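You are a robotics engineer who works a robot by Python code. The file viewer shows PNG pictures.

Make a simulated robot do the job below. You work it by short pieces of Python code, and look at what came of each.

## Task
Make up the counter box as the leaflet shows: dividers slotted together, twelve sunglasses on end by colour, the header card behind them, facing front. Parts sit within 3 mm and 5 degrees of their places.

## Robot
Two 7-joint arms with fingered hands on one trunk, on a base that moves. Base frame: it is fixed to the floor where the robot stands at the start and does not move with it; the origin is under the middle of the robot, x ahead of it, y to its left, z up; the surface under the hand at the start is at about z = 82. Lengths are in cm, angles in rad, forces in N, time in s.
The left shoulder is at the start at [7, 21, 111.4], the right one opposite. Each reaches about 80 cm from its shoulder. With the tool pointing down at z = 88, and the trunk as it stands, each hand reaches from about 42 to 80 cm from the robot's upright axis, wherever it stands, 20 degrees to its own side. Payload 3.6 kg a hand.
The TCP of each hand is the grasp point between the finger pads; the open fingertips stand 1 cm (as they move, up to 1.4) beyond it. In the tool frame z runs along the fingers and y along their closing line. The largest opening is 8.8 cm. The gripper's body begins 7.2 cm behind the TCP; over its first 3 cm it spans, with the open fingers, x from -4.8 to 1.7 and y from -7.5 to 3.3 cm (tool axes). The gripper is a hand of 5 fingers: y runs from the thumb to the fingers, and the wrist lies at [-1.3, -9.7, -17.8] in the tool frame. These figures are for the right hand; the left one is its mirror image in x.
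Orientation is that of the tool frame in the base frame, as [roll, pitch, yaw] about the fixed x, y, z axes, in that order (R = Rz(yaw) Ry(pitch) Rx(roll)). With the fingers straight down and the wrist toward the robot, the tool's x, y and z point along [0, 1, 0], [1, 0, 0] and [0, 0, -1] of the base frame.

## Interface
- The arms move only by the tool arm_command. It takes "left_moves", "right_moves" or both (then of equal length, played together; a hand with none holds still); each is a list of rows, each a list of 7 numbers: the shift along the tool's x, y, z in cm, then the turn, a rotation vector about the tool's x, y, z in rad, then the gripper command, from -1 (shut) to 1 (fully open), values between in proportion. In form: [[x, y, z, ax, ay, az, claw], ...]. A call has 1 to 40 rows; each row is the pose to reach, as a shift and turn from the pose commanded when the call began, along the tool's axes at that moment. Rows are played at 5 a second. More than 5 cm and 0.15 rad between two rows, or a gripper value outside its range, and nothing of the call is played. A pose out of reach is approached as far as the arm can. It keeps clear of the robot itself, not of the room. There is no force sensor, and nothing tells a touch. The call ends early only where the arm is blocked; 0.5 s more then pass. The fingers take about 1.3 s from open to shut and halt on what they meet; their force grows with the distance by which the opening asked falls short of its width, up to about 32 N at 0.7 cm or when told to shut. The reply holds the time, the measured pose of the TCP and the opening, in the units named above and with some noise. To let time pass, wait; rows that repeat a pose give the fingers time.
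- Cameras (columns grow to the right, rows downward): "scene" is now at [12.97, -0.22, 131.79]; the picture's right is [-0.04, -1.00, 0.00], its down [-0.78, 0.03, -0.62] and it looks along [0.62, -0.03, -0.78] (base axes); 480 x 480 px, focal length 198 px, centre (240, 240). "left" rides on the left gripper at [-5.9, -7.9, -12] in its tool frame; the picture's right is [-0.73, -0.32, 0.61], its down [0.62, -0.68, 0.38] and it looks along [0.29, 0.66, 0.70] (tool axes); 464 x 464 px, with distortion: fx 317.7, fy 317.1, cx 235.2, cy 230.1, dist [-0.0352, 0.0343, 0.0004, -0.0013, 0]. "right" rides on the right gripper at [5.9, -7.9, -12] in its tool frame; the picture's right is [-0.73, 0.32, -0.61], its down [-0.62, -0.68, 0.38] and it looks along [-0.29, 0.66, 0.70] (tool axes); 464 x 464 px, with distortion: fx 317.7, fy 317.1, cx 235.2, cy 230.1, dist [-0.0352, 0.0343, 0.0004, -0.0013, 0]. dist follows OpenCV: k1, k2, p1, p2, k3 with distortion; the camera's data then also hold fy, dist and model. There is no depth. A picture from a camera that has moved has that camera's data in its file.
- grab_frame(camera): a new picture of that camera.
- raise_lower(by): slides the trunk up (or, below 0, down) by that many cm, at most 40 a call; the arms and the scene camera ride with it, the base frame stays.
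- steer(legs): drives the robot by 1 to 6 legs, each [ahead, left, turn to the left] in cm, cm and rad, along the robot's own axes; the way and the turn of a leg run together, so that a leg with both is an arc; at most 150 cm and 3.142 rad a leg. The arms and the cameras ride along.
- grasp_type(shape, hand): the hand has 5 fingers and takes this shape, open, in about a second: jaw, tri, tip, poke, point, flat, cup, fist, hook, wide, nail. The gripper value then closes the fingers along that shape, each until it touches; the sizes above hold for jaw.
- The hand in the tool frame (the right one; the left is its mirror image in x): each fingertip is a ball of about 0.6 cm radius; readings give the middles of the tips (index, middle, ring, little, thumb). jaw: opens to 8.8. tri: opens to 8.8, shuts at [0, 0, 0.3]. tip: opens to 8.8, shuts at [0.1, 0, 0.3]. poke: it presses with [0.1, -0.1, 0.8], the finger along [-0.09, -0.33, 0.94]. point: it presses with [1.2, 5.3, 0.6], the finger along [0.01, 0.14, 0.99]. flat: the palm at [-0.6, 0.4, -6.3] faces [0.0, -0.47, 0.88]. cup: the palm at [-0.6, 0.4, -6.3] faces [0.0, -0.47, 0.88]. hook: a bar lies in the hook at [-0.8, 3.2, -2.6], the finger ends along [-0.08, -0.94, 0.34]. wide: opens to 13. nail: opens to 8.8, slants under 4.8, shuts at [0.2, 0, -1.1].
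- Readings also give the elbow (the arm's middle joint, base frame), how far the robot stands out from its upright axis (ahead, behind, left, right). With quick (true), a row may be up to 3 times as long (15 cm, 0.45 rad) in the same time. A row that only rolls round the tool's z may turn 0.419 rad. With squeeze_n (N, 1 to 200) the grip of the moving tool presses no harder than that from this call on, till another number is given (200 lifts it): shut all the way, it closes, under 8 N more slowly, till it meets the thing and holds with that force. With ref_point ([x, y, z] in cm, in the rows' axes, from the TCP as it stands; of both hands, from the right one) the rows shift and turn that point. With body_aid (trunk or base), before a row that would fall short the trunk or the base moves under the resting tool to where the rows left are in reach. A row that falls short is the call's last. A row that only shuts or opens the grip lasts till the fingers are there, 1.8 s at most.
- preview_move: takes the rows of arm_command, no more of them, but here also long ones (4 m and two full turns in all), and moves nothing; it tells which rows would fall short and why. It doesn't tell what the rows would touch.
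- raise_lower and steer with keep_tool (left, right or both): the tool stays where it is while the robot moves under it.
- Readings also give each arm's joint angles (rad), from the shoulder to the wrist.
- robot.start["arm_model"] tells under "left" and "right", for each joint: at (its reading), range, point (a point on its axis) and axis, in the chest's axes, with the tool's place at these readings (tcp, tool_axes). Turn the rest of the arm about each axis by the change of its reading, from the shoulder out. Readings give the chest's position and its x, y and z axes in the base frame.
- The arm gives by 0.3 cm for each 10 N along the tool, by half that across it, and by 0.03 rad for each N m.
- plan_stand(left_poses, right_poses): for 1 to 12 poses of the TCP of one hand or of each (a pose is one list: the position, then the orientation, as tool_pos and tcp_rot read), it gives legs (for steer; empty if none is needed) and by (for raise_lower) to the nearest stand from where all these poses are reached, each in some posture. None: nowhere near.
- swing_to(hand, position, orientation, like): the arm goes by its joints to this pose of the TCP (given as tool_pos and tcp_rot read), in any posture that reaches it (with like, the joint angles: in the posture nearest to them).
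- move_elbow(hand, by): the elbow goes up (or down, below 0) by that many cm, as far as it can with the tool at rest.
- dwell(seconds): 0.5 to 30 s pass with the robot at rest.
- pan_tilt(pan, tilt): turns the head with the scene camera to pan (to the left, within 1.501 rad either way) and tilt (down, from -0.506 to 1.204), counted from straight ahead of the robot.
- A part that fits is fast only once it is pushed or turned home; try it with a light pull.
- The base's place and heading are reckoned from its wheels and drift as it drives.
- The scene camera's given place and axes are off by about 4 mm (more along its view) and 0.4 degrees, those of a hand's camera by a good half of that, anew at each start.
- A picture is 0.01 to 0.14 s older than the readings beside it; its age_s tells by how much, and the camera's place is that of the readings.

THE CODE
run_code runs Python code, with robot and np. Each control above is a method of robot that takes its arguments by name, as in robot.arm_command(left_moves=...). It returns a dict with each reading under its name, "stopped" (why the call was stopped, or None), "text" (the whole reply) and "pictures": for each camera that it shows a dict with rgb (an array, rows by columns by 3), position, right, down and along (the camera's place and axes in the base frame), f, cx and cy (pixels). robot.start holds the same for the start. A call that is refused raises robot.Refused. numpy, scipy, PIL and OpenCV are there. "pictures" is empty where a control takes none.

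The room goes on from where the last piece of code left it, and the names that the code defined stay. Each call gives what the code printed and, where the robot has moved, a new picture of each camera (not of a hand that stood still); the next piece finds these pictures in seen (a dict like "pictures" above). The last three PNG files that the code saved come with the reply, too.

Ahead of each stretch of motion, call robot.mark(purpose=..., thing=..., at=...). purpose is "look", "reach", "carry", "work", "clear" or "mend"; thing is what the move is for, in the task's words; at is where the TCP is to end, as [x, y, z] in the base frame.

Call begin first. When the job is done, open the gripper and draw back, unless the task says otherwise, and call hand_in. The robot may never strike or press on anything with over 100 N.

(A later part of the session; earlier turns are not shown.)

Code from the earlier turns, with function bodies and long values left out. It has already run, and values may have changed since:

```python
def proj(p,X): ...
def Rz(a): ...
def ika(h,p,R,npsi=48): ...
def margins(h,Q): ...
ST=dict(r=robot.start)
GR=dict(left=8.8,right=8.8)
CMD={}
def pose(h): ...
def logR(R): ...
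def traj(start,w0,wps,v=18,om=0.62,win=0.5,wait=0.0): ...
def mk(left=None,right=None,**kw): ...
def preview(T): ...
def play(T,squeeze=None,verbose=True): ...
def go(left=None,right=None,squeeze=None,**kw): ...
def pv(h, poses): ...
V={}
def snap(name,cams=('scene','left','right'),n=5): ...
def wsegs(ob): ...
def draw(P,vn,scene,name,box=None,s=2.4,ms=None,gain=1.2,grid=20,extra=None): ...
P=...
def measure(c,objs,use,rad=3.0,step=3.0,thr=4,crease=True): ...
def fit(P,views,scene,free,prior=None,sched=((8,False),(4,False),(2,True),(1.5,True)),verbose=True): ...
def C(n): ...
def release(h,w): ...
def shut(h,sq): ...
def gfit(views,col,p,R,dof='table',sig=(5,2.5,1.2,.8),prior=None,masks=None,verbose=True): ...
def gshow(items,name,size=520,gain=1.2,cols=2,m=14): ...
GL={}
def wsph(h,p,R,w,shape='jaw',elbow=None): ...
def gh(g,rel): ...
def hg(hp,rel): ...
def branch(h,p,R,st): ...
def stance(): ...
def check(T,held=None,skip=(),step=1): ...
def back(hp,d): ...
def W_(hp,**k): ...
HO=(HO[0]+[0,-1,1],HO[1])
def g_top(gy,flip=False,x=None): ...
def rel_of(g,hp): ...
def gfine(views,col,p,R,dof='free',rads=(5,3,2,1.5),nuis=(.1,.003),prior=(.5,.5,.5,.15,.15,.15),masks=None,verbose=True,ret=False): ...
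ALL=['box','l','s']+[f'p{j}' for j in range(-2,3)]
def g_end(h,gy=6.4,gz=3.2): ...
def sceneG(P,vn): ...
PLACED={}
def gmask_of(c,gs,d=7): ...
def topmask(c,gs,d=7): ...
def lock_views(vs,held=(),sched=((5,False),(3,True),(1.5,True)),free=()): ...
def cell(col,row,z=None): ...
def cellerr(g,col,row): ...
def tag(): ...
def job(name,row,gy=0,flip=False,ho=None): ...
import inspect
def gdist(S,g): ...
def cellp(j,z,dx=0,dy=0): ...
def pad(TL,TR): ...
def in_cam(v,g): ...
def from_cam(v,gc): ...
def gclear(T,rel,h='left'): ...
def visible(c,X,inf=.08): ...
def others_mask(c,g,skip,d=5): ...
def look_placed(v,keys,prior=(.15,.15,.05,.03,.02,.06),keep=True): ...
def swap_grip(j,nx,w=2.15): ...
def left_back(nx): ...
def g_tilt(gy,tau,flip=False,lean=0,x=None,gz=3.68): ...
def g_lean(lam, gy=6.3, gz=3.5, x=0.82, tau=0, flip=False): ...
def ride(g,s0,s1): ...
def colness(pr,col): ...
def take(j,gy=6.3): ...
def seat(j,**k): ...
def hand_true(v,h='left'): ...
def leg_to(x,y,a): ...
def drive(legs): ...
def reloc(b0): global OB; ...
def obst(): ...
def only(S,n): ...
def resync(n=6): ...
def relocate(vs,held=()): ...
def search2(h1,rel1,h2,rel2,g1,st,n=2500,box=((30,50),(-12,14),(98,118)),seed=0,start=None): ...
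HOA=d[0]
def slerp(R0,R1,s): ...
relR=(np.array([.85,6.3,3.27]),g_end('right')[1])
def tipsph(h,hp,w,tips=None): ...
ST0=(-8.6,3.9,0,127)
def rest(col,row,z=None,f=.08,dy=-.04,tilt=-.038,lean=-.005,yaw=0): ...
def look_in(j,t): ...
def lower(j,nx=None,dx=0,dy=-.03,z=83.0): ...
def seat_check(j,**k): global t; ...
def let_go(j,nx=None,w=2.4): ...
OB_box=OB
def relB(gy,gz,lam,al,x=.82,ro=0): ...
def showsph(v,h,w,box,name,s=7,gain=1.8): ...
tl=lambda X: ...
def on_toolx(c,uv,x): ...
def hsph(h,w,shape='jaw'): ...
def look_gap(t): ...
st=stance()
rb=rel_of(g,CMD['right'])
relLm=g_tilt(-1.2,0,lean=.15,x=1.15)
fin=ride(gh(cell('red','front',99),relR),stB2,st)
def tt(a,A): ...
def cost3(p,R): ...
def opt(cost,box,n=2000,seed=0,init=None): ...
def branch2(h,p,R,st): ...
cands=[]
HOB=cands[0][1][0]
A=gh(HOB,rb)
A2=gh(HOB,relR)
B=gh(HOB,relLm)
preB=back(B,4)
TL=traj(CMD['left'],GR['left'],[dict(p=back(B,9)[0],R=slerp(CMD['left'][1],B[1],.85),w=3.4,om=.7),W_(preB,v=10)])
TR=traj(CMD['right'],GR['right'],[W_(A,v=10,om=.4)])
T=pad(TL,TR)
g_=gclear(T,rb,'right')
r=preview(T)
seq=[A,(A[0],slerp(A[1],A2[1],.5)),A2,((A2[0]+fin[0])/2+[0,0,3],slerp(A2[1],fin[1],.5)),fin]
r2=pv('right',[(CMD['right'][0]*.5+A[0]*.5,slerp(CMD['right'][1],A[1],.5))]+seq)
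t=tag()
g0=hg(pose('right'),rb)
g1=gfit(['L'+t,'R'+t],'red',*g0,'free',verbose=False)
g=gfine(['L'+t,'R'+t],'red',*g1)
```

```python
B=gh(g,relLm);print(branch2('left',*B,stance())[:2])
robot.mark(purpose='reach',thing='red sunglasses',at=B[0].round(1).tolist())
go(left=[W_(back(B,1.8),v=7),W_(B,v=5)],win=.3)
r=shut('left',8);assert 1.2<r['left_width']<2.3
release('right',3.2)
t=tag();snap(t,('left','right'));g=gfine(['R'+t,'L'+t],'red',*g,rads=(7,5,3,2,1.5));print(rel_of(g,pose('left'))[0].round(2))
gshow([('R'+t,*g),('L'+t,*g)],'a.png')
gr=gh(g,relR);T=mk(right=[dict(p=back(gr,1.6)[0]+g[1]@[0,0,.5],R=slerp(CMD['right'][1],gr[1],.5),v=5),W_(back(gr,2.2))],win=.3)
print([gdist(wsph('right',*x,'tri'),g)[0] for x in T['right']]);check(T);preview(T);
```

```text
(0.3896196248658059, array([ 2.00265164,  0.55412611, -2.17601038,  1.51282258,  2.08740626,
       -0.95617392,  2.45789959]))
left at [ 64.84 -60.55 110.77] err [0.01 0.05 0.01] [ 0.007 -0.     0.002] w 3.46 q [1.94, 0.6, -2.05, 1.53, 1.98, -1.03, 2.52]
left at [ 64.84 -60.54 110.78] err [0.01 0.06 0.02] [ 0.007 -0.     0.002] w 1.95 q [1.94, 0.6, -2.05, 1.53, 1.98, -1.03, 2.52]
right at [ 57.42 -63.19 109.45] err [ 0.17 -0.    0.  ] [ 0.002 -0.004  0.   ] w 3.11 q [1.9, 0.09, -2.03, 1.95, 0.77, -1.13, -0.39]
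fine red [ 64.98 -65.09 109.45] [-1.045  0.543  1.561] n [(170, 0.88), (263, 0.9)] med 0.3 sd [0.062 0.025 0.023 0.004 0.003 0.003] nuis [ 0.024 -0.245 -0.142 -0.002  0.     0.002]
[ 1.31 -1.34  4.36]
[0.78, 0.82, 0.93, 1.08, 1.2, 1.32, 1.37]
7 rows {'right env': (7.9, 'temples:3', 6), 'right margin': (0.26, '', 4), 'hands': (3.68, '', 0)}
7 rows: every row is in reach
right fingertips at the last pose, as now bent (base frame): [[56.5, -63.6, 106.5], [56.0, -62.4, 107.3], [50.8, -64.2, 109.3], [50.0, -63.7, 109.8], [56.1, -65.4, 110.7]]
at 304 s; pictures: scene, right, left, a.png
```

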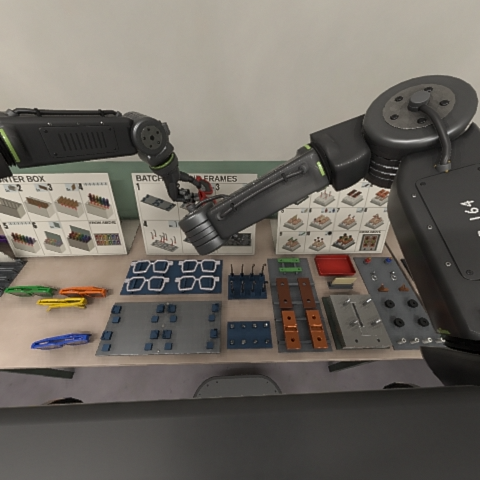

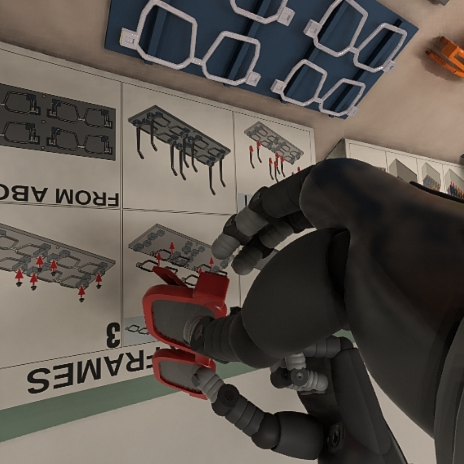

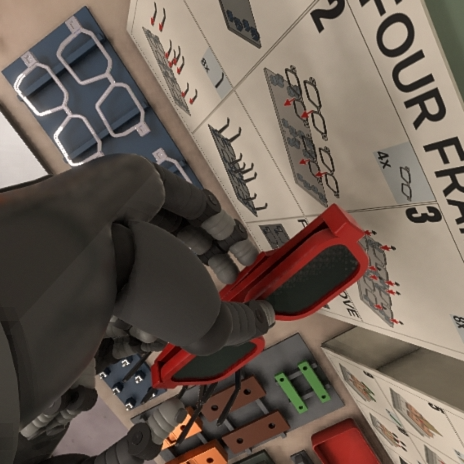

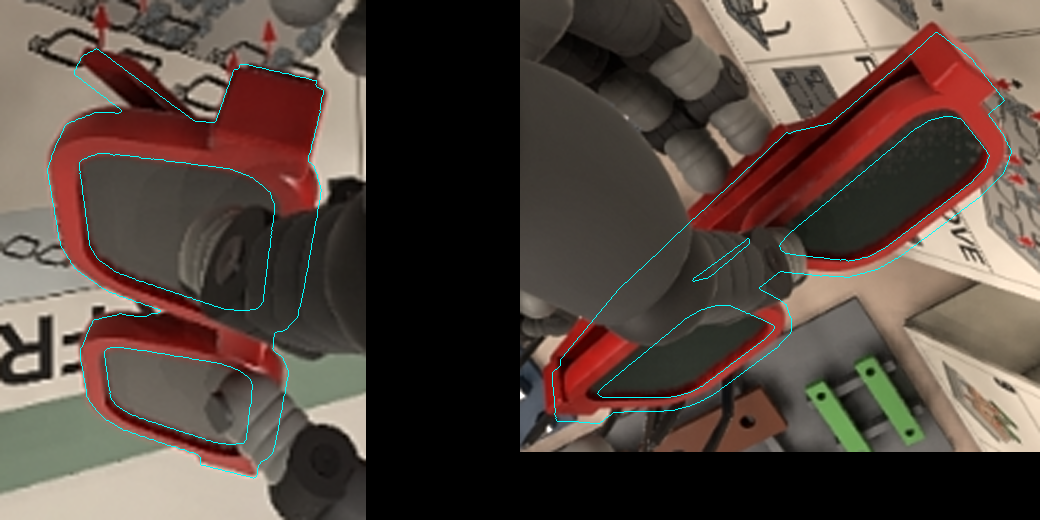

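```python
robot.mark(purpose='reach',thing='red sunglasses',at=gr[0].round(1).tolist())
play(T)
t=tag();snap(t,('left','right'));g=gfine(['R'+t,'L'+t],'red',*g,rads=(7,5,3,2,1.5));print(rel_of(g,pose('left'))[0].round(2))
gshow([('R'+t,*g),('L'+t,*g)],'b.png')
relR=(np.array([.85,6.35,3.27]),g_end('right')[1]);gr=gh(g,relR);e=pose('right')[0]-CMD['right'][0];gr=(gr[0]-.6*e,gr[1])
go(right=[W_(back(gr,1.3),v=5),W_(gr,v=4)],win=.3)
r=shut('right',8)
t=tag();snap(t,('right',));g=gfine(['R'+t],'red',*g,prior=(.15,.15,.15,.05,.05,.05));print(rel_of(g,pose('right'))[0].round(2),r['right_fingertips'])
gshow([('R'+t,*g)],'a.png',m=30)
```

```text
right at [ 55.9  -64.3  108.67] err [ 0.    0.01 -0.08] [ 0.001 -0.005  0.002] w 3.11 q [1.75, 0.26, -2.21, 2.16, -0.03, -1.14, -0.51]
fine red [ 64.99 -65.09 109.49] [-1.047  0.544  1.56 ] n [(161, 0.81), (263, 0.92)] med 0.33 sd [0.06  0.045 0.011 0.004 0.002 0.003] nuis [ 0.049 -0.208 -0.105 -0.002  0.     0.001]
[ 1.33 -1.32  4.32]
right at [ 58.04 -63.85 109.27] err [ 0.1  -0.13  0.03] [ 0.001 -0.003 -0.002] w 3.11 q [1.76, 0.26, -2.2, 2.09, -0.01, -1.07, -0.52]
right at [ 58.04 -63.83 109.27] err [ 0.1  -0.11  0.03] [ 0.    -0.003 -0.001] w 1.19 q [1.77, 0.26, -2.2, 2.09, -0.0, -1.07, -0.52]
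fine red [ 64.89 -65.15 109.74] [-1.103  0.643  1.519] n [(138, 0.7)] med 0.37 sd [0.085 0.06  0.012 0.007 0.003 0.005] nuis []
[0.79 6.27 2.99] [[0.81, 1.17, 0.27], [-0.7, 1.36, 0.24], [-2.05, -0.55, -5.08], [-2.99, -0.71, -5.69], [-0.15, -1.35, 0.24]]
at 309 s; pictures: scene, right, b.png, a.png
```

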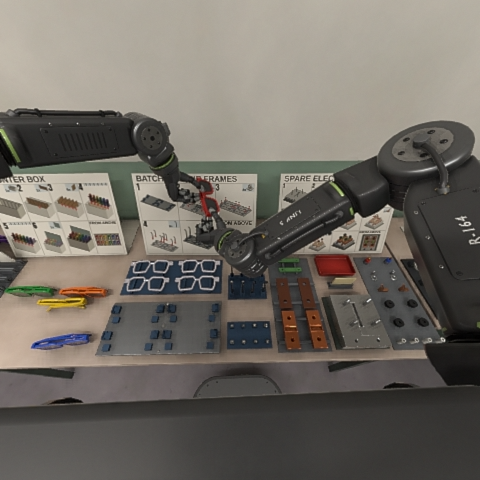

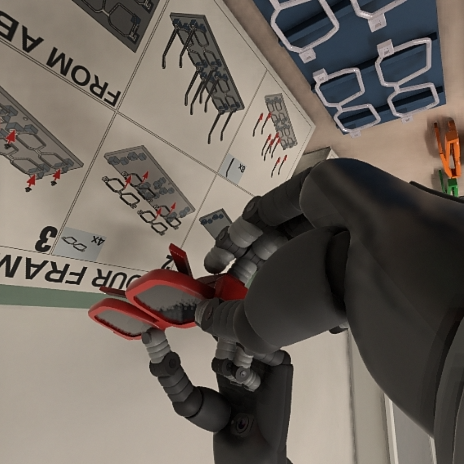

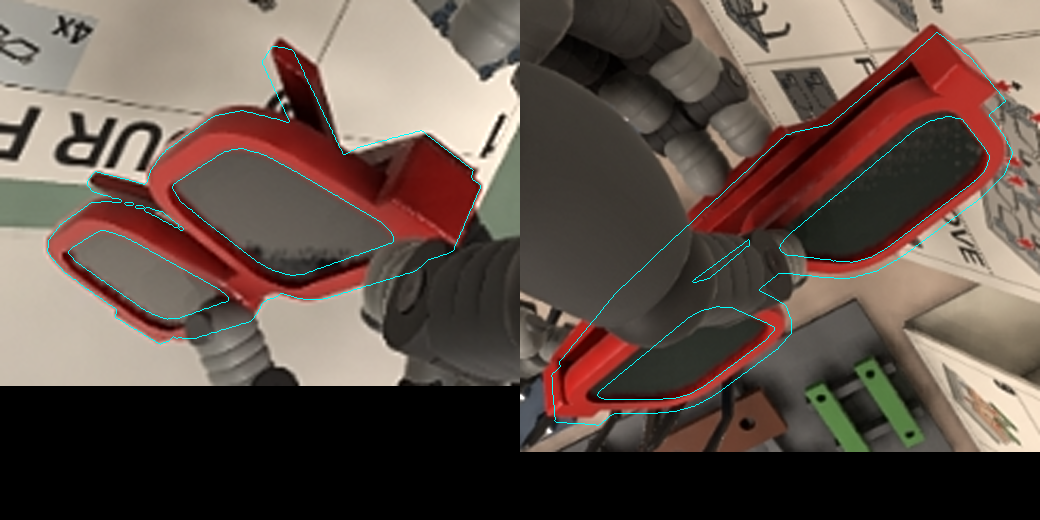

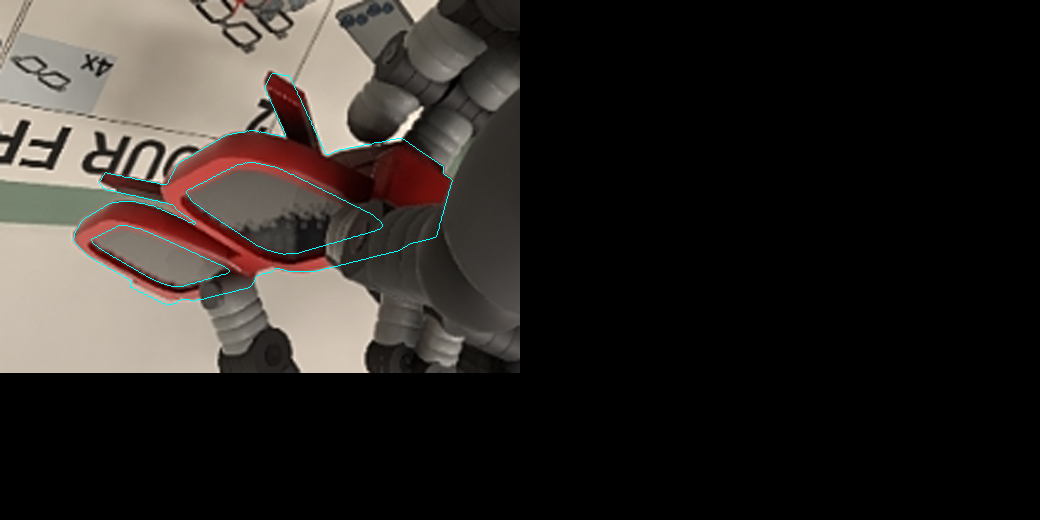

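```python
robot.mark(purpose='clear',thing='red sunglasses',at=back(CMD['left'],4)[0].round(1).tolist())
g_prev=g
release('left',3.8)
t=tag();snap(t,('right','left'));g=gfine(['R'+t,'L'+t],'red',*g,prior=(.2,.2,.2,.1,.1,.1),rads=(8,6,4,3,2,1.5));relR2=rel_of(g,CMD['right']);print(rel_of(g,pose('right'))[0].round(2),logR(relR2[1]@relR[1].T).round(3),ST['r']['right_fingertips'])
gshow([('R'+t,*g),('L'+t,*g)],'a.png',m=30)
# stand for the red front cell and the rest
for s_ in[(-9,3.8,0,126),(-6,5,.08,126),(-4,6,.06,126),(0,4.5,.12,126),(-6,8,0,126)]:
    o=[branch2('right',*gh(cell('red','front',z),relR),s_)[0] for z in(82.4,99)]
    ho=ride(HO,ST0,s_);ol=[branch('left',*gh(cell(c_,'front',z),g_end('left')),s_)[0] for c_ in('orange','purple') for z in(82.4,98)]
    op=[branch('right',*gh(GL[n],g_top(*a)),s_)[0] for n,a in(('orangeB',(0,)),('yellowB',(-2,True)),('greenA',(0,)),('blueB',(0,)))]
    print(s_,np.round(o,2),np.round(ol,2),np.round(op,2))
```

```text
left at [ 64.84 -60.57 110.78] err [0.01 0.03 0.02] [ 0.007 -0.     0.002] w 3.76 q [1.94, 0.6, -2.05, 1.53, 1.98, -1.03, 2.52]
fine red [ 65.   -65.21 109.38] [-1.028  0.584  1.573] n [(160, 0.8), (233, 0.91)] med 0.3 sd [0.054 0.042 0.01  0.004 0.002 0.003] nuis [ 0.022 -0.14  -0.139 -0.001  0.001  0.002]
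[0.86 6.29 3.19] [-0.025 -0.005 -0.03 ] [[0.67, 1.29, 0.33], [-0.64, 1.2, 0.23], [-2.13, -0.39, -5.41], [-3.08, -0.51, -5.94], [0.11, -1.32, 0.25]]
(-9, 3.8, 0, 126) [0.17 0.2 ] [0.49 0.29 0.68 0.53] [0.66 0.5  0.48 0.42]
(-6, 5, 0.08, 126) [0.37 0.38] [0.53 0.33 0.63 0.55] [0.62 0.45 0.44 0.31]
(-4, 6, 0.06, 126) [0.38 0.4 ] [0.56 0.37 0.54 0.45] [0.62 0.44 0.41 0.27]
(0, 4.5, 0.12, 126) [0.42 0.42] [0.47 0.38 0.42 0.34] [0.52 0.36 0.28 0.15]
(-6, 8, 0, 126) [0.36 0.37] [0.58 0.39 0.58 0.5 ] [0.69 0.52 0.46 0.38]
at 311 s; pictures: scene, left, a.png
```

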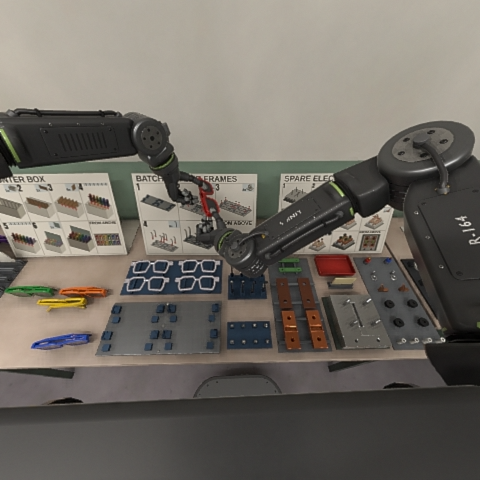

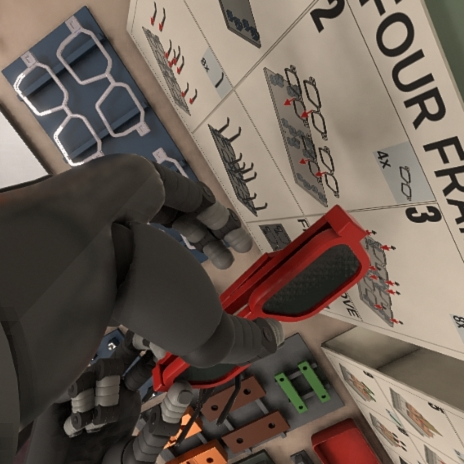

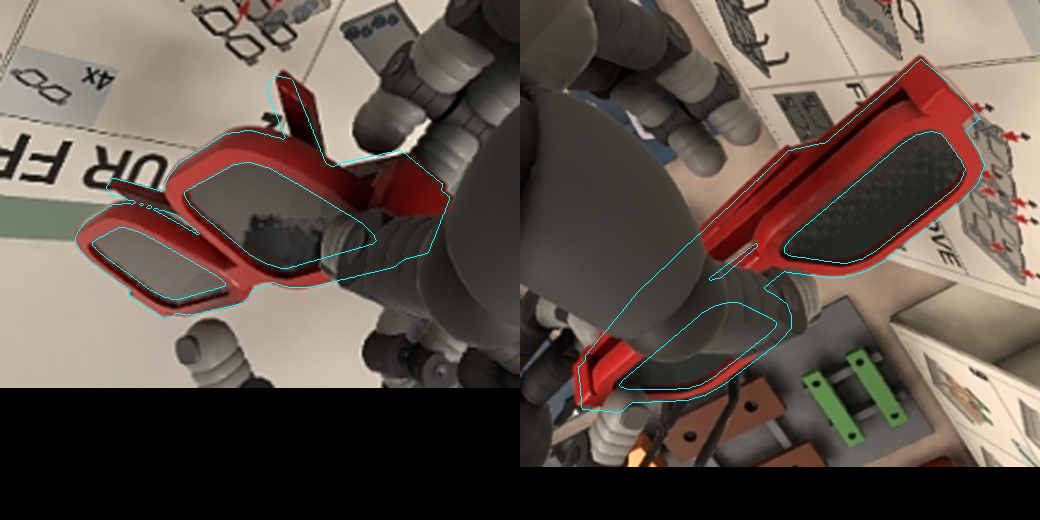

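```python
stD=(-6.5,7.5,0,126);st=stance()
fin=ride(gh(cell('red','front',100.5),relR2),stD,st);wl=ride((np.array([50,48,111.]),Rz(-.6)@g_tilt(0,.25)[1]),stD,st);bk=back(CMD['left'],4.5)
TL=traj(CMD['left'],GR['left'],[W_(bk,v=10),dict(p=bk[0]+[-1,10,0],R=slerp(bk[1],wl[1],.25)),W_(wl,w=3.1,om=.7)])
TR=traj(CMD['right'],GR['right'],[W_(fin)],wait=.6)
T=pad(TL,TR);check(T,held={'right':relR2});g_=gclear(T,relR2,'right');print(g_);r=preview(T)
assert min(g_[3:])>2 and 'every row' in r['text']
robot.mark(purpose='carry',thing='red sunglasses',at=gh(cell('red','front'),relR2)[0].round(1).tolist())
play(T)
OB=OB_box
drive([leg_to(*stD[:3])]);resync(1)
t=tag();snap(t)
relocate(['S'+t,'R'+t],[hg(pose('right'),relR2)])
draw(P,'S'+t,sceneG,'a.png',(130,220,260,320),6);draw(P,'R'+t,sceneG,'b.png',(0,220,240,464),4)
```

```text
23 rows {'left env': (10.12, 'L1:0', 0), 'left margin': (0.25, '', 8), 'right env': (8.46, 'temples:4', 0), 'right margin': (0.33, '', 22), 'hands': (4.15, '', 0), 'glasses env': (5.54, 'L1:1', 4), 'glasses-other hand': (0.89, '', 0)}
[0.92, 1.44, 2.75, 4.29, 5.8, 7.3, 8.84, 10.17, 11.27, 12.02, 12.67, 13.34, 14.05, 14.8, 15.57, 16.38, 17.22, 18.09, 17.93, 17.75, 17.72, 17.79, 17.83]
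23 rows: every row is in reach
left fingertips at the last pose, as now bent (base frame): [[63.8, -31.4, 110.2], [64.6, -30.2, 110.2], [63.9, -28.1, 115.9], [64.5, -27.3, 116.3], [60.2, -28.1, 111.5]]
right fingertips at the last pose, as now bent (base frame): [[47.5, -46.9, 113.4], [48.9, -47.0, 113.4], [50.1, -48.5, 119.3], [51.1, -48.6, 119.7], [48.0, -49.5, 113.5]]
left at [ 62.25 -29.51 110.97] err [-0.07 -0.02 -0.03] [-0.002 -0.001  0.005] w 3.08 q [1.85, 1.08, -1.86, 1.29, 1.87, -1.2, -0.44]
right at [ 48.08 -48.21 113.78] err [-0.09 -0.02 -0.01] [ 0.002 -0.003  0.002] w 1.18 q [1.65, -0.06, -1.49, 1.43, 1.64, -1.03, -0.06]
left drift [-0.33  0.21 -0.03] [-0.003 -0.001  0.008]
right drift [-0.22  0.1   0.03] [ 0.003 -0.003  0.005]
[-6.27, 7.35, 0.017] clock: 321.3
left_tool_pos: [49.47, 49.12, 110.97]
left_tcp_rot: [-2.894, 0.002, 0.996]
left_width: 3.08
left_shape: tri
left_fingertips: [[-0.73, 2.11, 0.3], [0.73, 2.11, 0.4], [2.11, -0.63, -4.6], [
left [-0.33  0.21 -0.03] [-0.003 -0.001  0.008] [0. 0. 0.]
right [-0.22  0.1   0.03] [ 0.003 -0.003  0.005] [0. 0. 0.]
S92 [ 0.018  0.028 -0.004 -0.001  0.001 -0.   ]
R92 [ 0.049 -0.008 -0.006  0.     0.    -0.   ]
box moved by [-0.529 -0.015  0.019]
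at 321 s; pictures: scene, right, left, a.png, b.png
```

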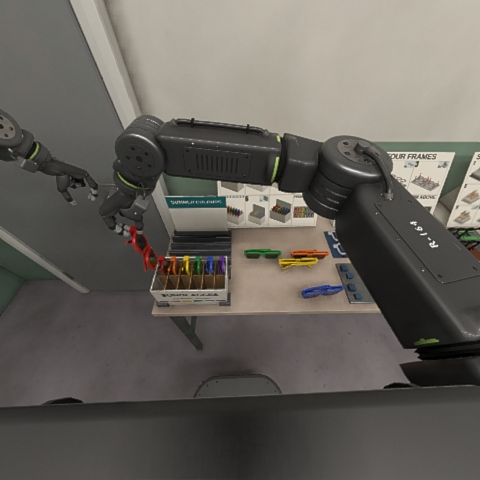

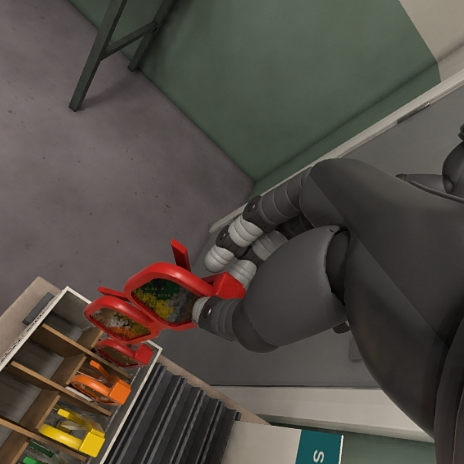

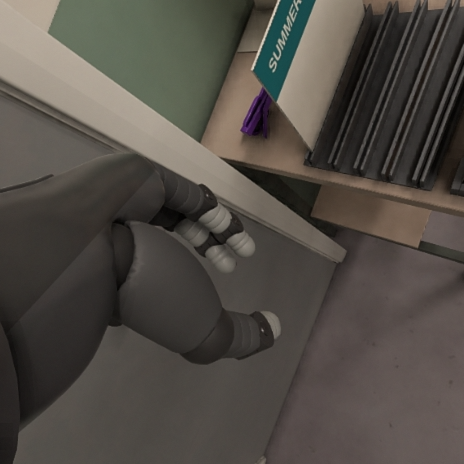

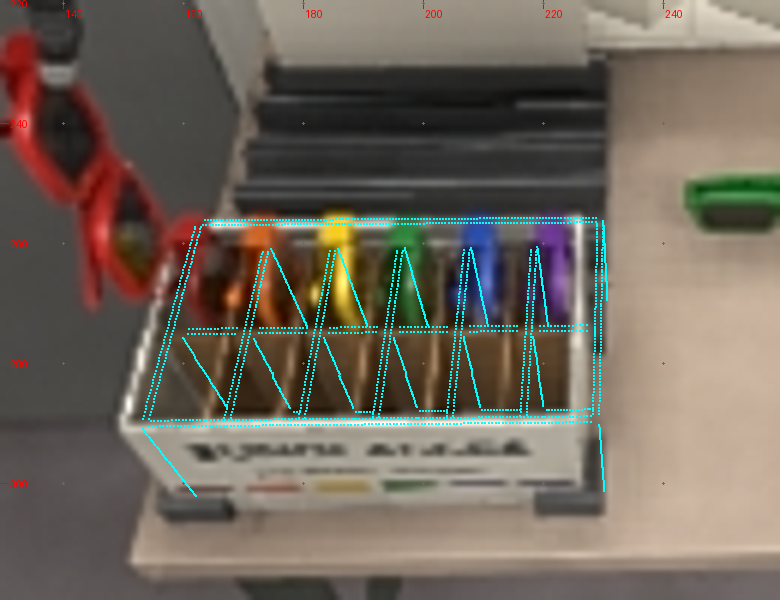

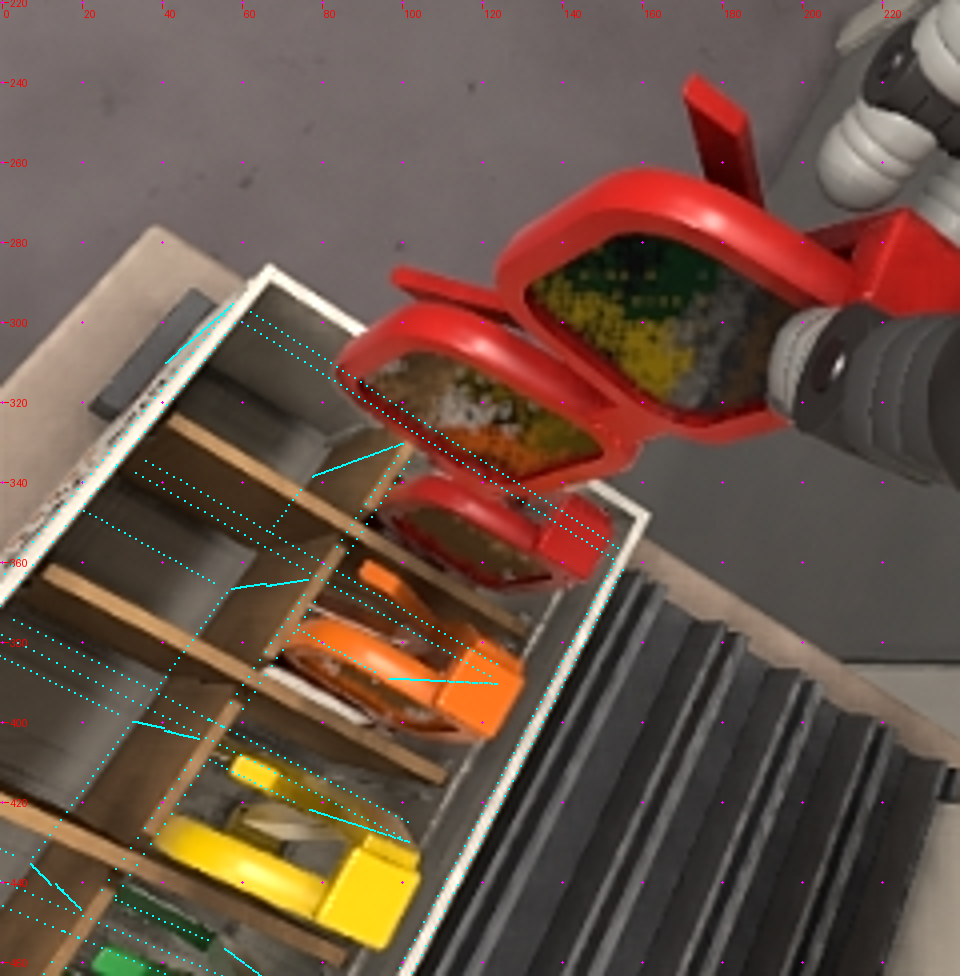

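```python
b0=(P['bx'],P['by'],P['bw']);P['by']+=1.3;reloc(b0)
for v in('S'+t,'R'+t):
    for i in range(6): P[f'{v}_{i}']=0
relocate(['S'+t,'R'+t],[hg(pose('right'),relR2)])
draw(P,'S'+t,sceneG,'a.png',(130,220,260,320),6);draw(P,'R'+t,sceneG,'b.png',(0,220,240,464),4)
print(P['bx'],P['by'],P['bw'])
```

```text
box moved by [0.  1.3 0. ]
S92 [ 0.016  0.025 -0.002 -0.001  0.001 -0.   ]
R92 [ 0.047 -0.012 -0.012  0.    -0.001  0.001]
box moved by [ 0.012 -0.17   0.004]
37.002164589931 21.70632483402122 -0.0001474223537695794
at 321 s; pictures: a.png, b.png
```

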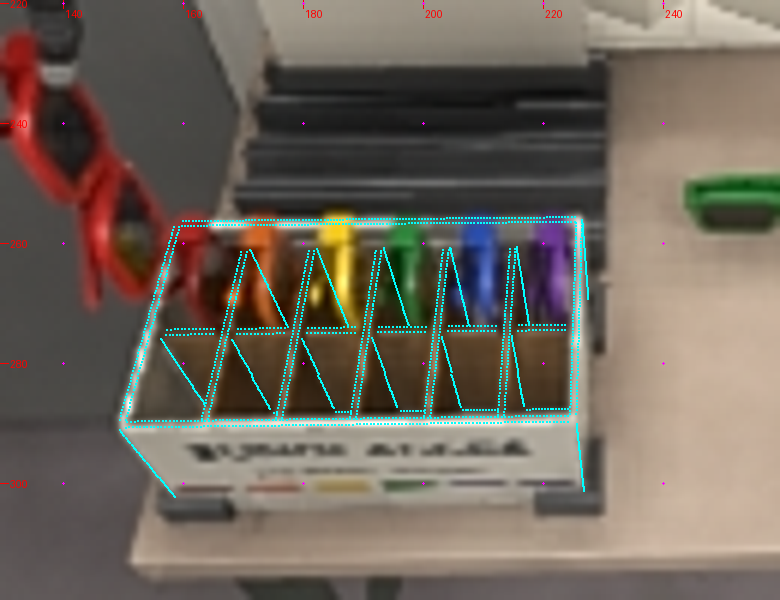

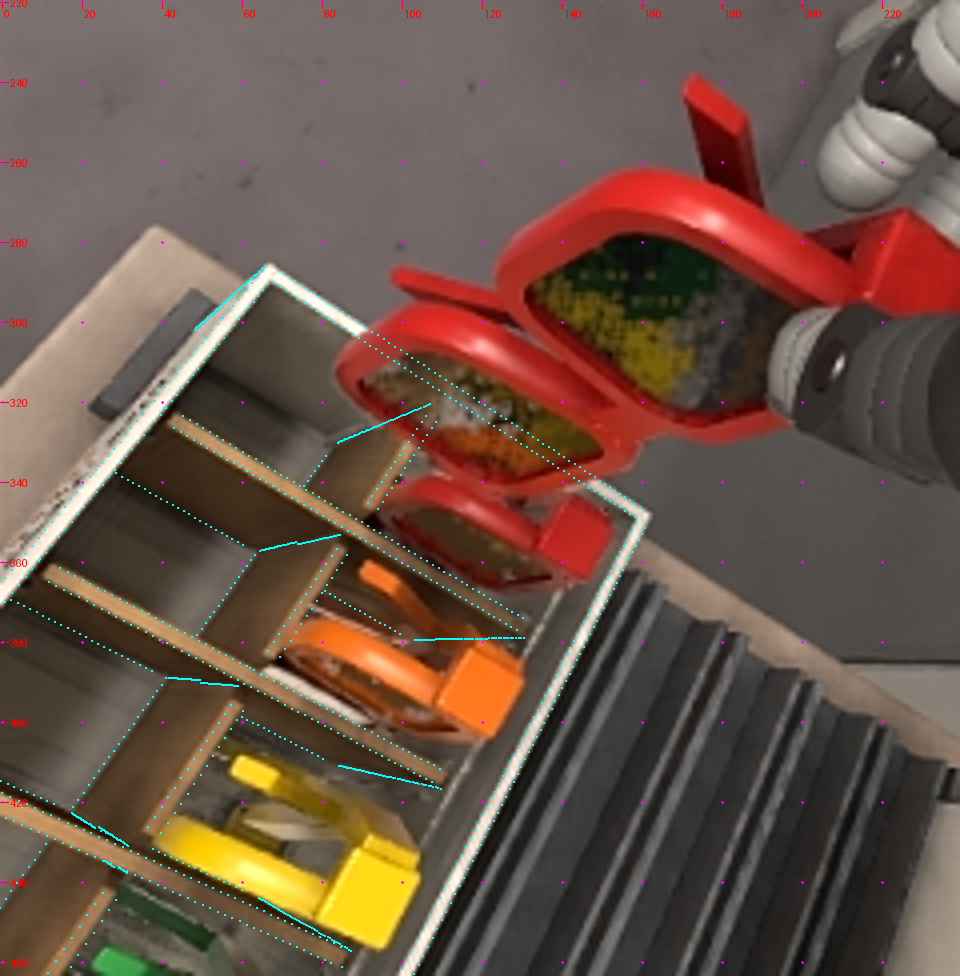

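```python
v='R'+t;g0=hg(pose('right'),relR2);ms=[topmask(C(v),[PLACED['red','back']])]
g=gfine([v],'red',*g0,prior=(.15,.15,.15,.08,.08,.05),rads=(7,5,4,3,2,1.5),masks=ms);print(cellerr(g,'red','front'))
j=job('redB','front');j.update(h='right',relL2=rel_of(g,CMD['right']));print(j['relL2'][0].round(2),logR(j['relL2'][1]@relR[1].T).round(3))
gshow([(v,*g)],'b.png',m=12)
for nm,c_ in(('upright',cell('red','front',83)),('rest',rest('red','front'))):
    hp=gh(c_,j['relL2']);print(nm,[(k,[gdist(wsph('right',*hp,w,'tri'),gg) for w in(1.2,2.4)]) for k,gg in PLACED.items() if k[0] in('red','orange')])
b=gh(cellp(j,93.4,-.08),j['relL2']);a=gh(cellp(j,97.5,-.3),j['relL2'])
go(right=[W_(a,v=8,om=.2),W_(b,v=6)],win=.3)
t=tag();snap(t,('right',));v='R'+t;g0=hg(CMD['right'],j['relL2']);lock_views([v],[g0]);ms=[topmask(C(v),[PLACED['red','back']])]
g=gfine([v],'red',*g0,prior=(.12,.12,.1,.05,.05,.04),rads=(7,5,4,3,2,1.5),masks=ms);print(cellerr(g,'red','front'))
j.update(g=g,v=v,relL2=rel_of(g,CMD['right']));SET={k:PLACED[k] for k in PLACED}
gshow([(v,*g)]+look_placed(v,[('red','back'),('orange','back'),('yellow','back')],keep=False),'a.png',m=12,gain=1.4)
```

```text
fine red [ 32.56  28.96 107.51] [1.191 1.227 1.172] n [(150, 0.85)] med 0.46 sd [0.024 0.033 0.083 0.003 0.004 0.008] nuis []
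foot [ 0.77 -0.81 18.1 ] mid [ 0.82 -0.55 18.09] turn [-2.1  0.5 -0.4] deg
[0.96 6.37 3.04] [-0.036  0.001  0.011]
upright [(('orange', 'back'), [(1.94, 20), (1.7, 20)]), (('red', 'back'), [(1.02, 5), (1.24, 5)])]
rest [(('orange', 'back'), [(2.11, 20), (1.88, 20)]), (('red', 'back'), [(1.1, 5), (1.31, 5)])]
right at [ 34.74  30.37 106.7 ] err [ 0.04 -0.09 -0.01] [0.004 0.001 0.   ] w 1.18 q [1.52, -0.04, -1.58, 1.49, 1.49, -0.89, -0.02]
R93 [ 0.15  -0.007 -0.096 -0.001  0.     0.001]; 
fine red [ 31.68  29.5  100.4 ] [1.21  1.215 1.201] n [(142, 0.8)] med 0.36 sd [0.02  0.03  0.063 0.003 0.003 0.008] nuis []
foot [-0.1  -0.04 11.02] mid [-0.06 -0.   11.02] turn [-0.3  0.4 -0.1] deg
red back foot [ 0.18  0.1  -0.02] mid [-0.11  0.05 -0.03] turn [ 0.5 -2.4 -1.5] deg
orange back foot [ 0.18  0.15 -0.04] mid [-0.2   0.11 -0.05] turn [ 0.4 -3.1 -1. ] deg
yellow back foot [ 0.29 -0.21 -0.04] mid [-0.1  -0.2  -0.05] turn [-0.  -3.3 -0.5] deg
at 323 s; pictures: scene, right, b.png, a.png
```

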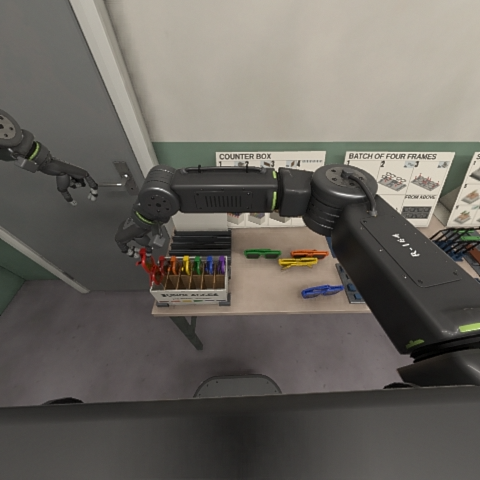

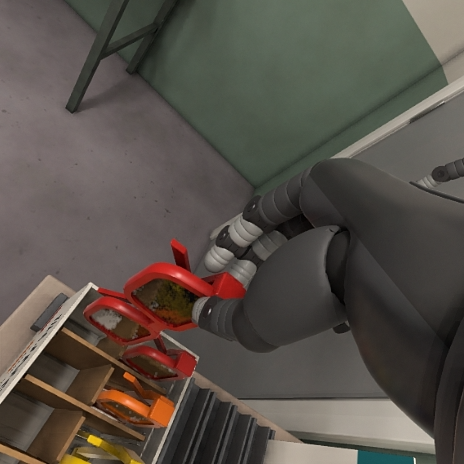

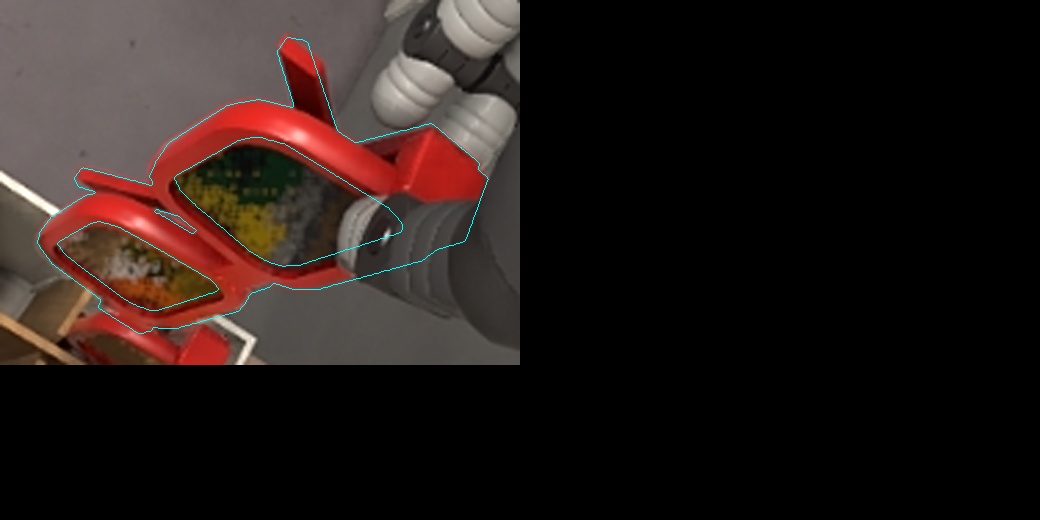

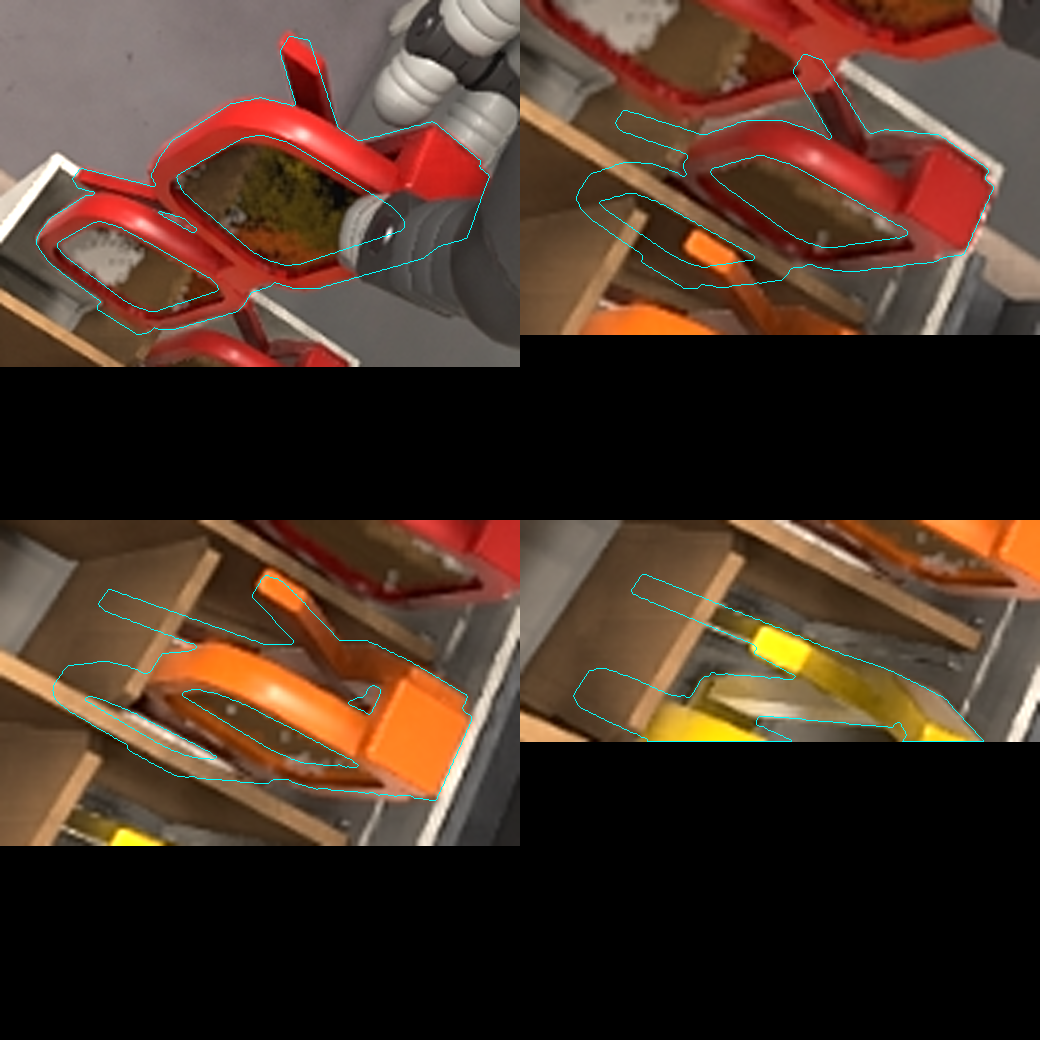

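```python
lower(j)
t=tag();snap(t,('right',));it0=look_in(j,t)
f_=np.array([1.2,-6.94,2.2]);c_=cell('red','front',83);e=j['g'][0]+j['g'][1]@f_-c_[0]-c_[1]@f_;assert np.abs(e).max()<.35
it,ok=seat_check(j,yaw=.005,tilt=-.034,dy=0)
if ok:
    let_go(j,w=2.5);t=tag();snap(t,('right',));lock_views(['R'+t]);it+=look_placed('R'+t,[('red','front'),('red','back')],keep=False)
gshow(it,'a.png',m=6,gain=1.5)
```

```text
right at [34.68 30.21 96.24] err [-0.05 -0.19 -0.04] [-0.005  0.    -0.   ] w 1.2 q [1.26, -0.05, -1.62, 1.41, 1.28, -0.83, -0.09]
R94 [ 0.131 -0.161 -0.061 -0.     0.002  0.   ]; 
unmoved foot [-0.06  0.16  0.63] mid [-0.09  0.2   0.63] turn [-0.3 -0.2 -0. ] deg
fine red [31.69 29.58 90.  ] [1.186 1.223 1.214] n [(82, 0.67)] med 0.47 sd [0.036 0.05  0.044 0.01  0.008 0.009] nuis []
now     foot [-0.02  0.02  0.64] mid [-0.07  0.12  0.63] turn [-0.8 -0.4  1. ] deg
right at [34.48 30.19 95.75] err [ 0.02 -0.05  0.09] [0.001 0.001 0.002] w 1.2 q [1.25, -0.04, -1.64, 1.44, 1.22, -0.8, -0.04]
R95 [ 0.169 -0.098 -0.279 -0.     0.002  0.   ]; 
unmoved foot [ 0.12 -0.2   0.02] mid [-0.1  -0.18  0.02] turn [-0.1 -1.9  0.5] deg
fine red [31.71 29.22 89.31] [1.168 1.201 1.239] n [(65, 0.67)] med 0.43 sd [0.049 0.075 0.045 0.012 0.009 0.01 ] nuis []
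now     foot [ 0.2  -0.26  0.03] mid [-0.06 -0.22  0.03] turn [-0.3 -2.1  1.3] deg
foot err [ 0.13 -0.24  0.05] [-0.  -0.1  1. ]
at 327 s; pictures: scene, right, a.png
```

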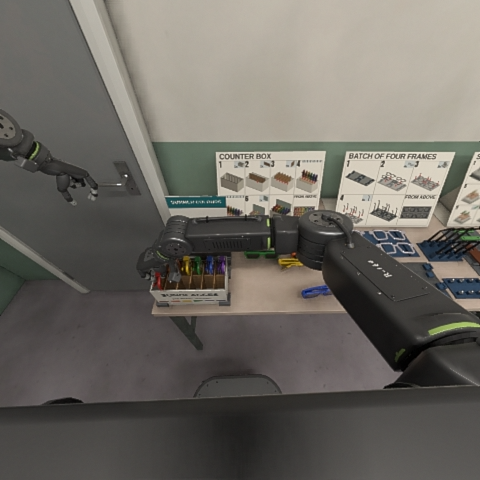

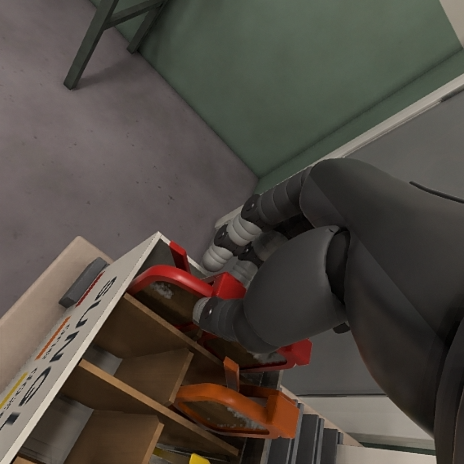

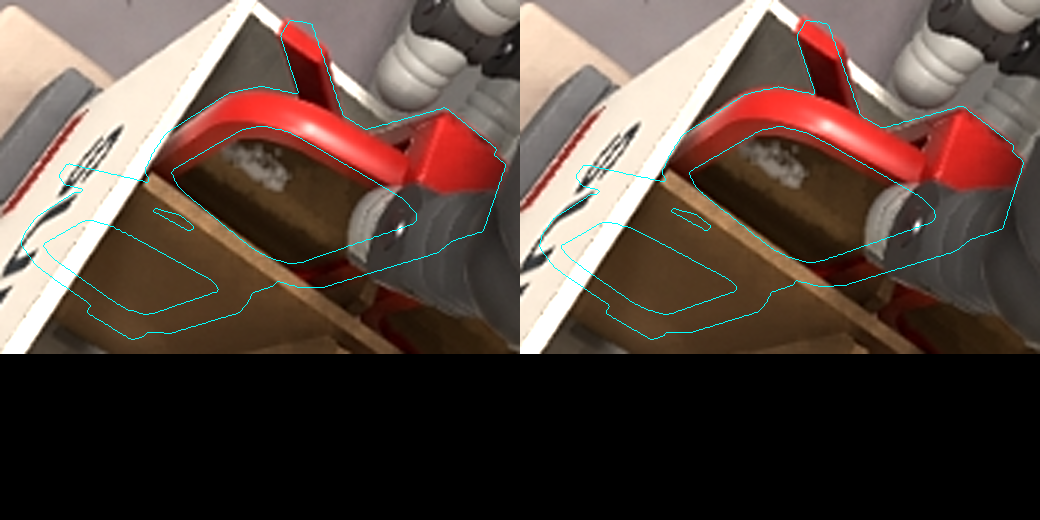

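```python
draw(P,'R94',sceneG,'a.png',(0,220,320,464),3.4);draw(P,'R95',sceneG,'b.png',(0,220,320,464),3.4)
for v in('R93','R94','R95'): print(v,(hand_true(v,'right')[0]-V[v]['pose_right'][0]).round(2),V[v]['pose_right'][0])
```

```text
R93 [ 0.07 -0.02  0.16] [ 34.74  30.37 106.7 ]
R94 [-0.01  0.12  0.2 ] [34.68 30.21 96.24]
R95 [-0.02 -0.06  0.35] [34.48 30.19 95.75]
at 327 s; pictures: a.png, b.png
```

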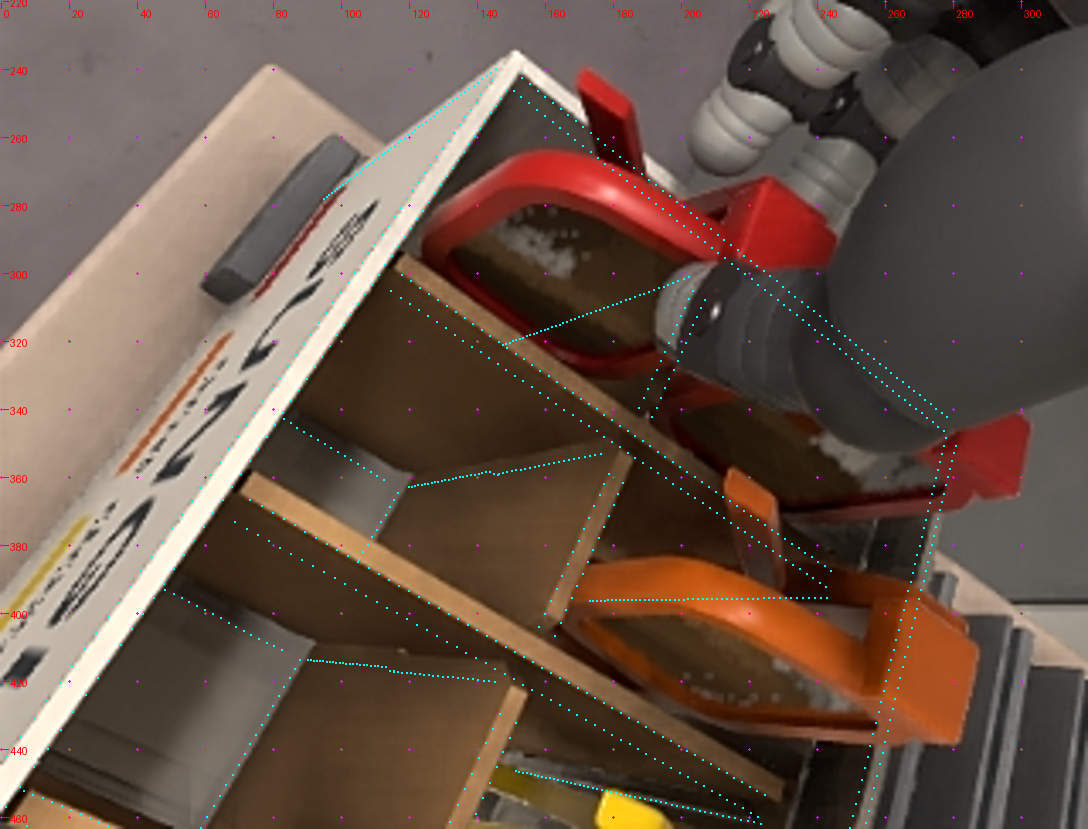

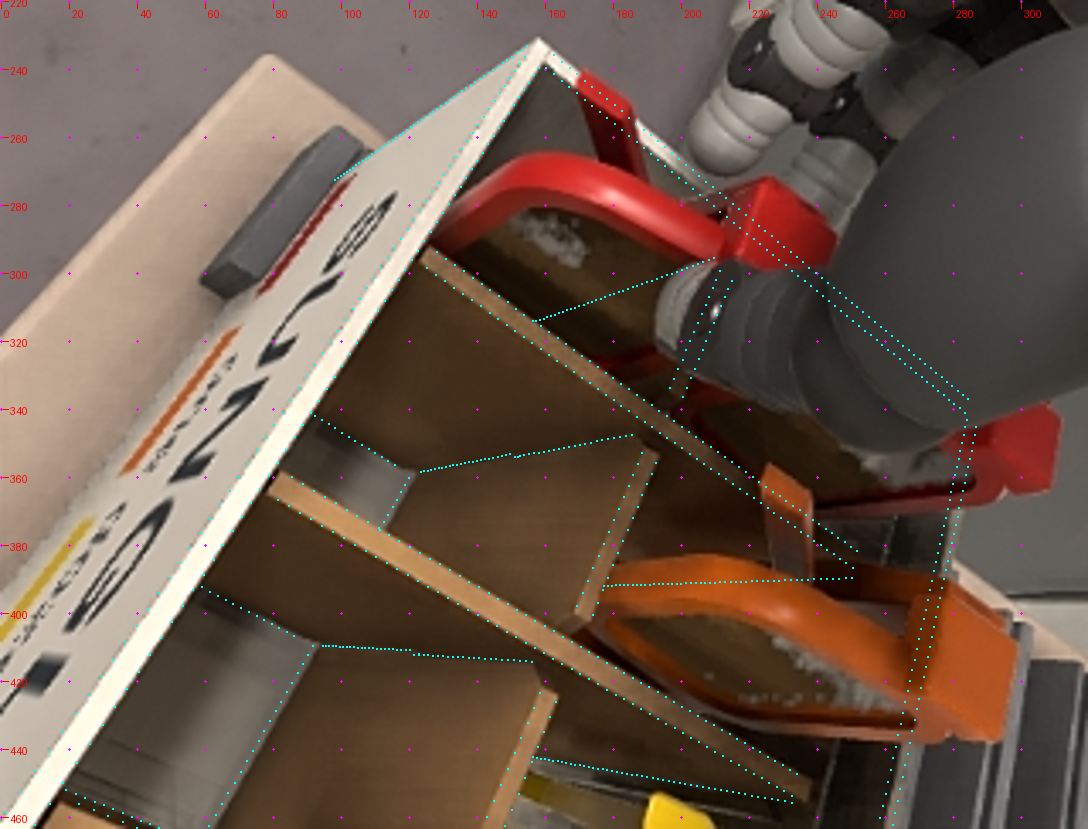

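```python
def lock_score(v):
    c=C(v);objs=sceneG(P,v);n=0
    for nm,I,Tt,uv,nr in measure(c,objs,ALL,1.5,crease=True):
        S=wsegs(objs[nm]);X=S[I,0]+Tt[:,None]*(S[I,1]-S[I,0]);e=((proj(c,X)-uv)*nr).sum(1);n+=np.exp(-.5*(e/.8)**2).sum()
    return n
def lock_views(vs,held=(),free=()):
    for v in vs:
        V[v]['mask']=gmask_of(C(v),held)|topmask(C(v),PLACED.values());Rc=V[v]['raw'][1];res=[]
        for d in([0,0,0],[0,.3,0],[0,-.3,0],[.3,0,0],[-.3,0,0],[0,0,.3],[0,0,-.3]):
            for i,x in enumerate(np.r_[Rc.T@d,0,0,0]): P[f'{v}_{i}']=x
            fit(P,{v:ALL},sceneG,[],{f'{v}_{i}':(0,.15 if i<3 else .004) for i in range(6)},sched=((5,False),(3,True),(1.5,True),(1.5,True)),verbose=False)
            res.append((lock_score(v),[P[f'{v}_{i}'] for i in range(6)]))
        s,x=max(res,key=lambda r:r[0])
        for i in range(6): P[f'{v}_{i}']=x[i]
        print(v,(Rc@x[:3]).round(2),np.round(x[3:],3),[int(r[0]) for r in res])
import time;t0=time.time()
lock_views(['R93','R94','R95'],[j['g']]);print(time.time()-t0)
g=gfine(['R95'],'red',*j['g'],prior=(.08,.15,.05,.03,.015,.02),rads=(4,3,2,1.5),masks=[others_mask(C('R95'),j['g'],('red','front'))]);print(cellerr(g,'red','front'))
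```

```text
R93 [0.08 0.01 0.05] [-0.001 -0.001  0.001] [139, 82, 111, 139, 139, 139, 139]
R94 [ 0.02 -0.11  0.08] [-0.002 -0.001  0.001] [87, 89, 152, 88, 88, 90, 87]
R95 [0.02 0.01 0.15] [-0.001 -0.001  0.001] [141, 76, 95, 141, 142, 141, 141]
13.097118377685547
fine red [31.72 29.14 89.3 ] [1.167 1.196 1.242] n [(64, 0.67)] med 0.48 sd [0.049 0.078 0.047 0.012 0.009 0.01 ] nuis []
foot [ 0.23 -0.33  0.03] mid [-0.05 -0.31  0.02] turn [-0.1 -2.3  1.2] deg
at 327 s; pictures: none, as the robot has not moved
```

```python
g0=hg(V['R93']['pose_right'],j['relL2']);g93=gfine(['R93'],'red',*g0,prior=(.15,.15,.15,.05,.05,.04),rads=(5,4,3,2,1.5),masks=[topmask(C('R93'),[PLACED['red','back']])])
gc=in_cam('R93',g93)
for v in('R94','R95'):
    g0=from_cam(v,gc);g=gfine([v],'red',*g0,prior=(.08,.08,.05,.02,.015,.02),rads=(5,4,3,2,1.5),masks=[others_mask(C(v),g0,('red','front'))],verbose=False)
    print(v,'unmoved',cellerr(g0,'red','front'));print('    now',cellerr(g,'red','front'))
gshow([('R95',*g0),('R95',*g)],'a.png',m=6,gain=1.5)
```

```text
fine red [ 31.65  29.37 100.4 ] [1.215 1.207 1.222] n [(148, 0.82)] med 0.38 sd [0.023 0.038 0.088 0.003 0.004 0.009] nuis []
R94 unmoved foot [-0.07 -0.14  0.64] mid [-0.13 -0.2   0.64] turn [ 0.5 -0.5  0.3] deg
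    now foot [-0.03 -0.18  0.65] mid [-0.09 -0.18  0.65] turn [-0.1 -0.5  1.1] deg
R95 unmoved foot [ 0.08 -0.03 -0.05] mid [-0.16 -0.19 -0.05] turn [ 1.3 -2.  -0.1] deg
    now foot [ 0.14 -0.13 -0.03] mid [-0.1  -0.2  -0.04] turn [ 0.5 -2.   1. ] deg
at 327 s; pictures: a.png
```

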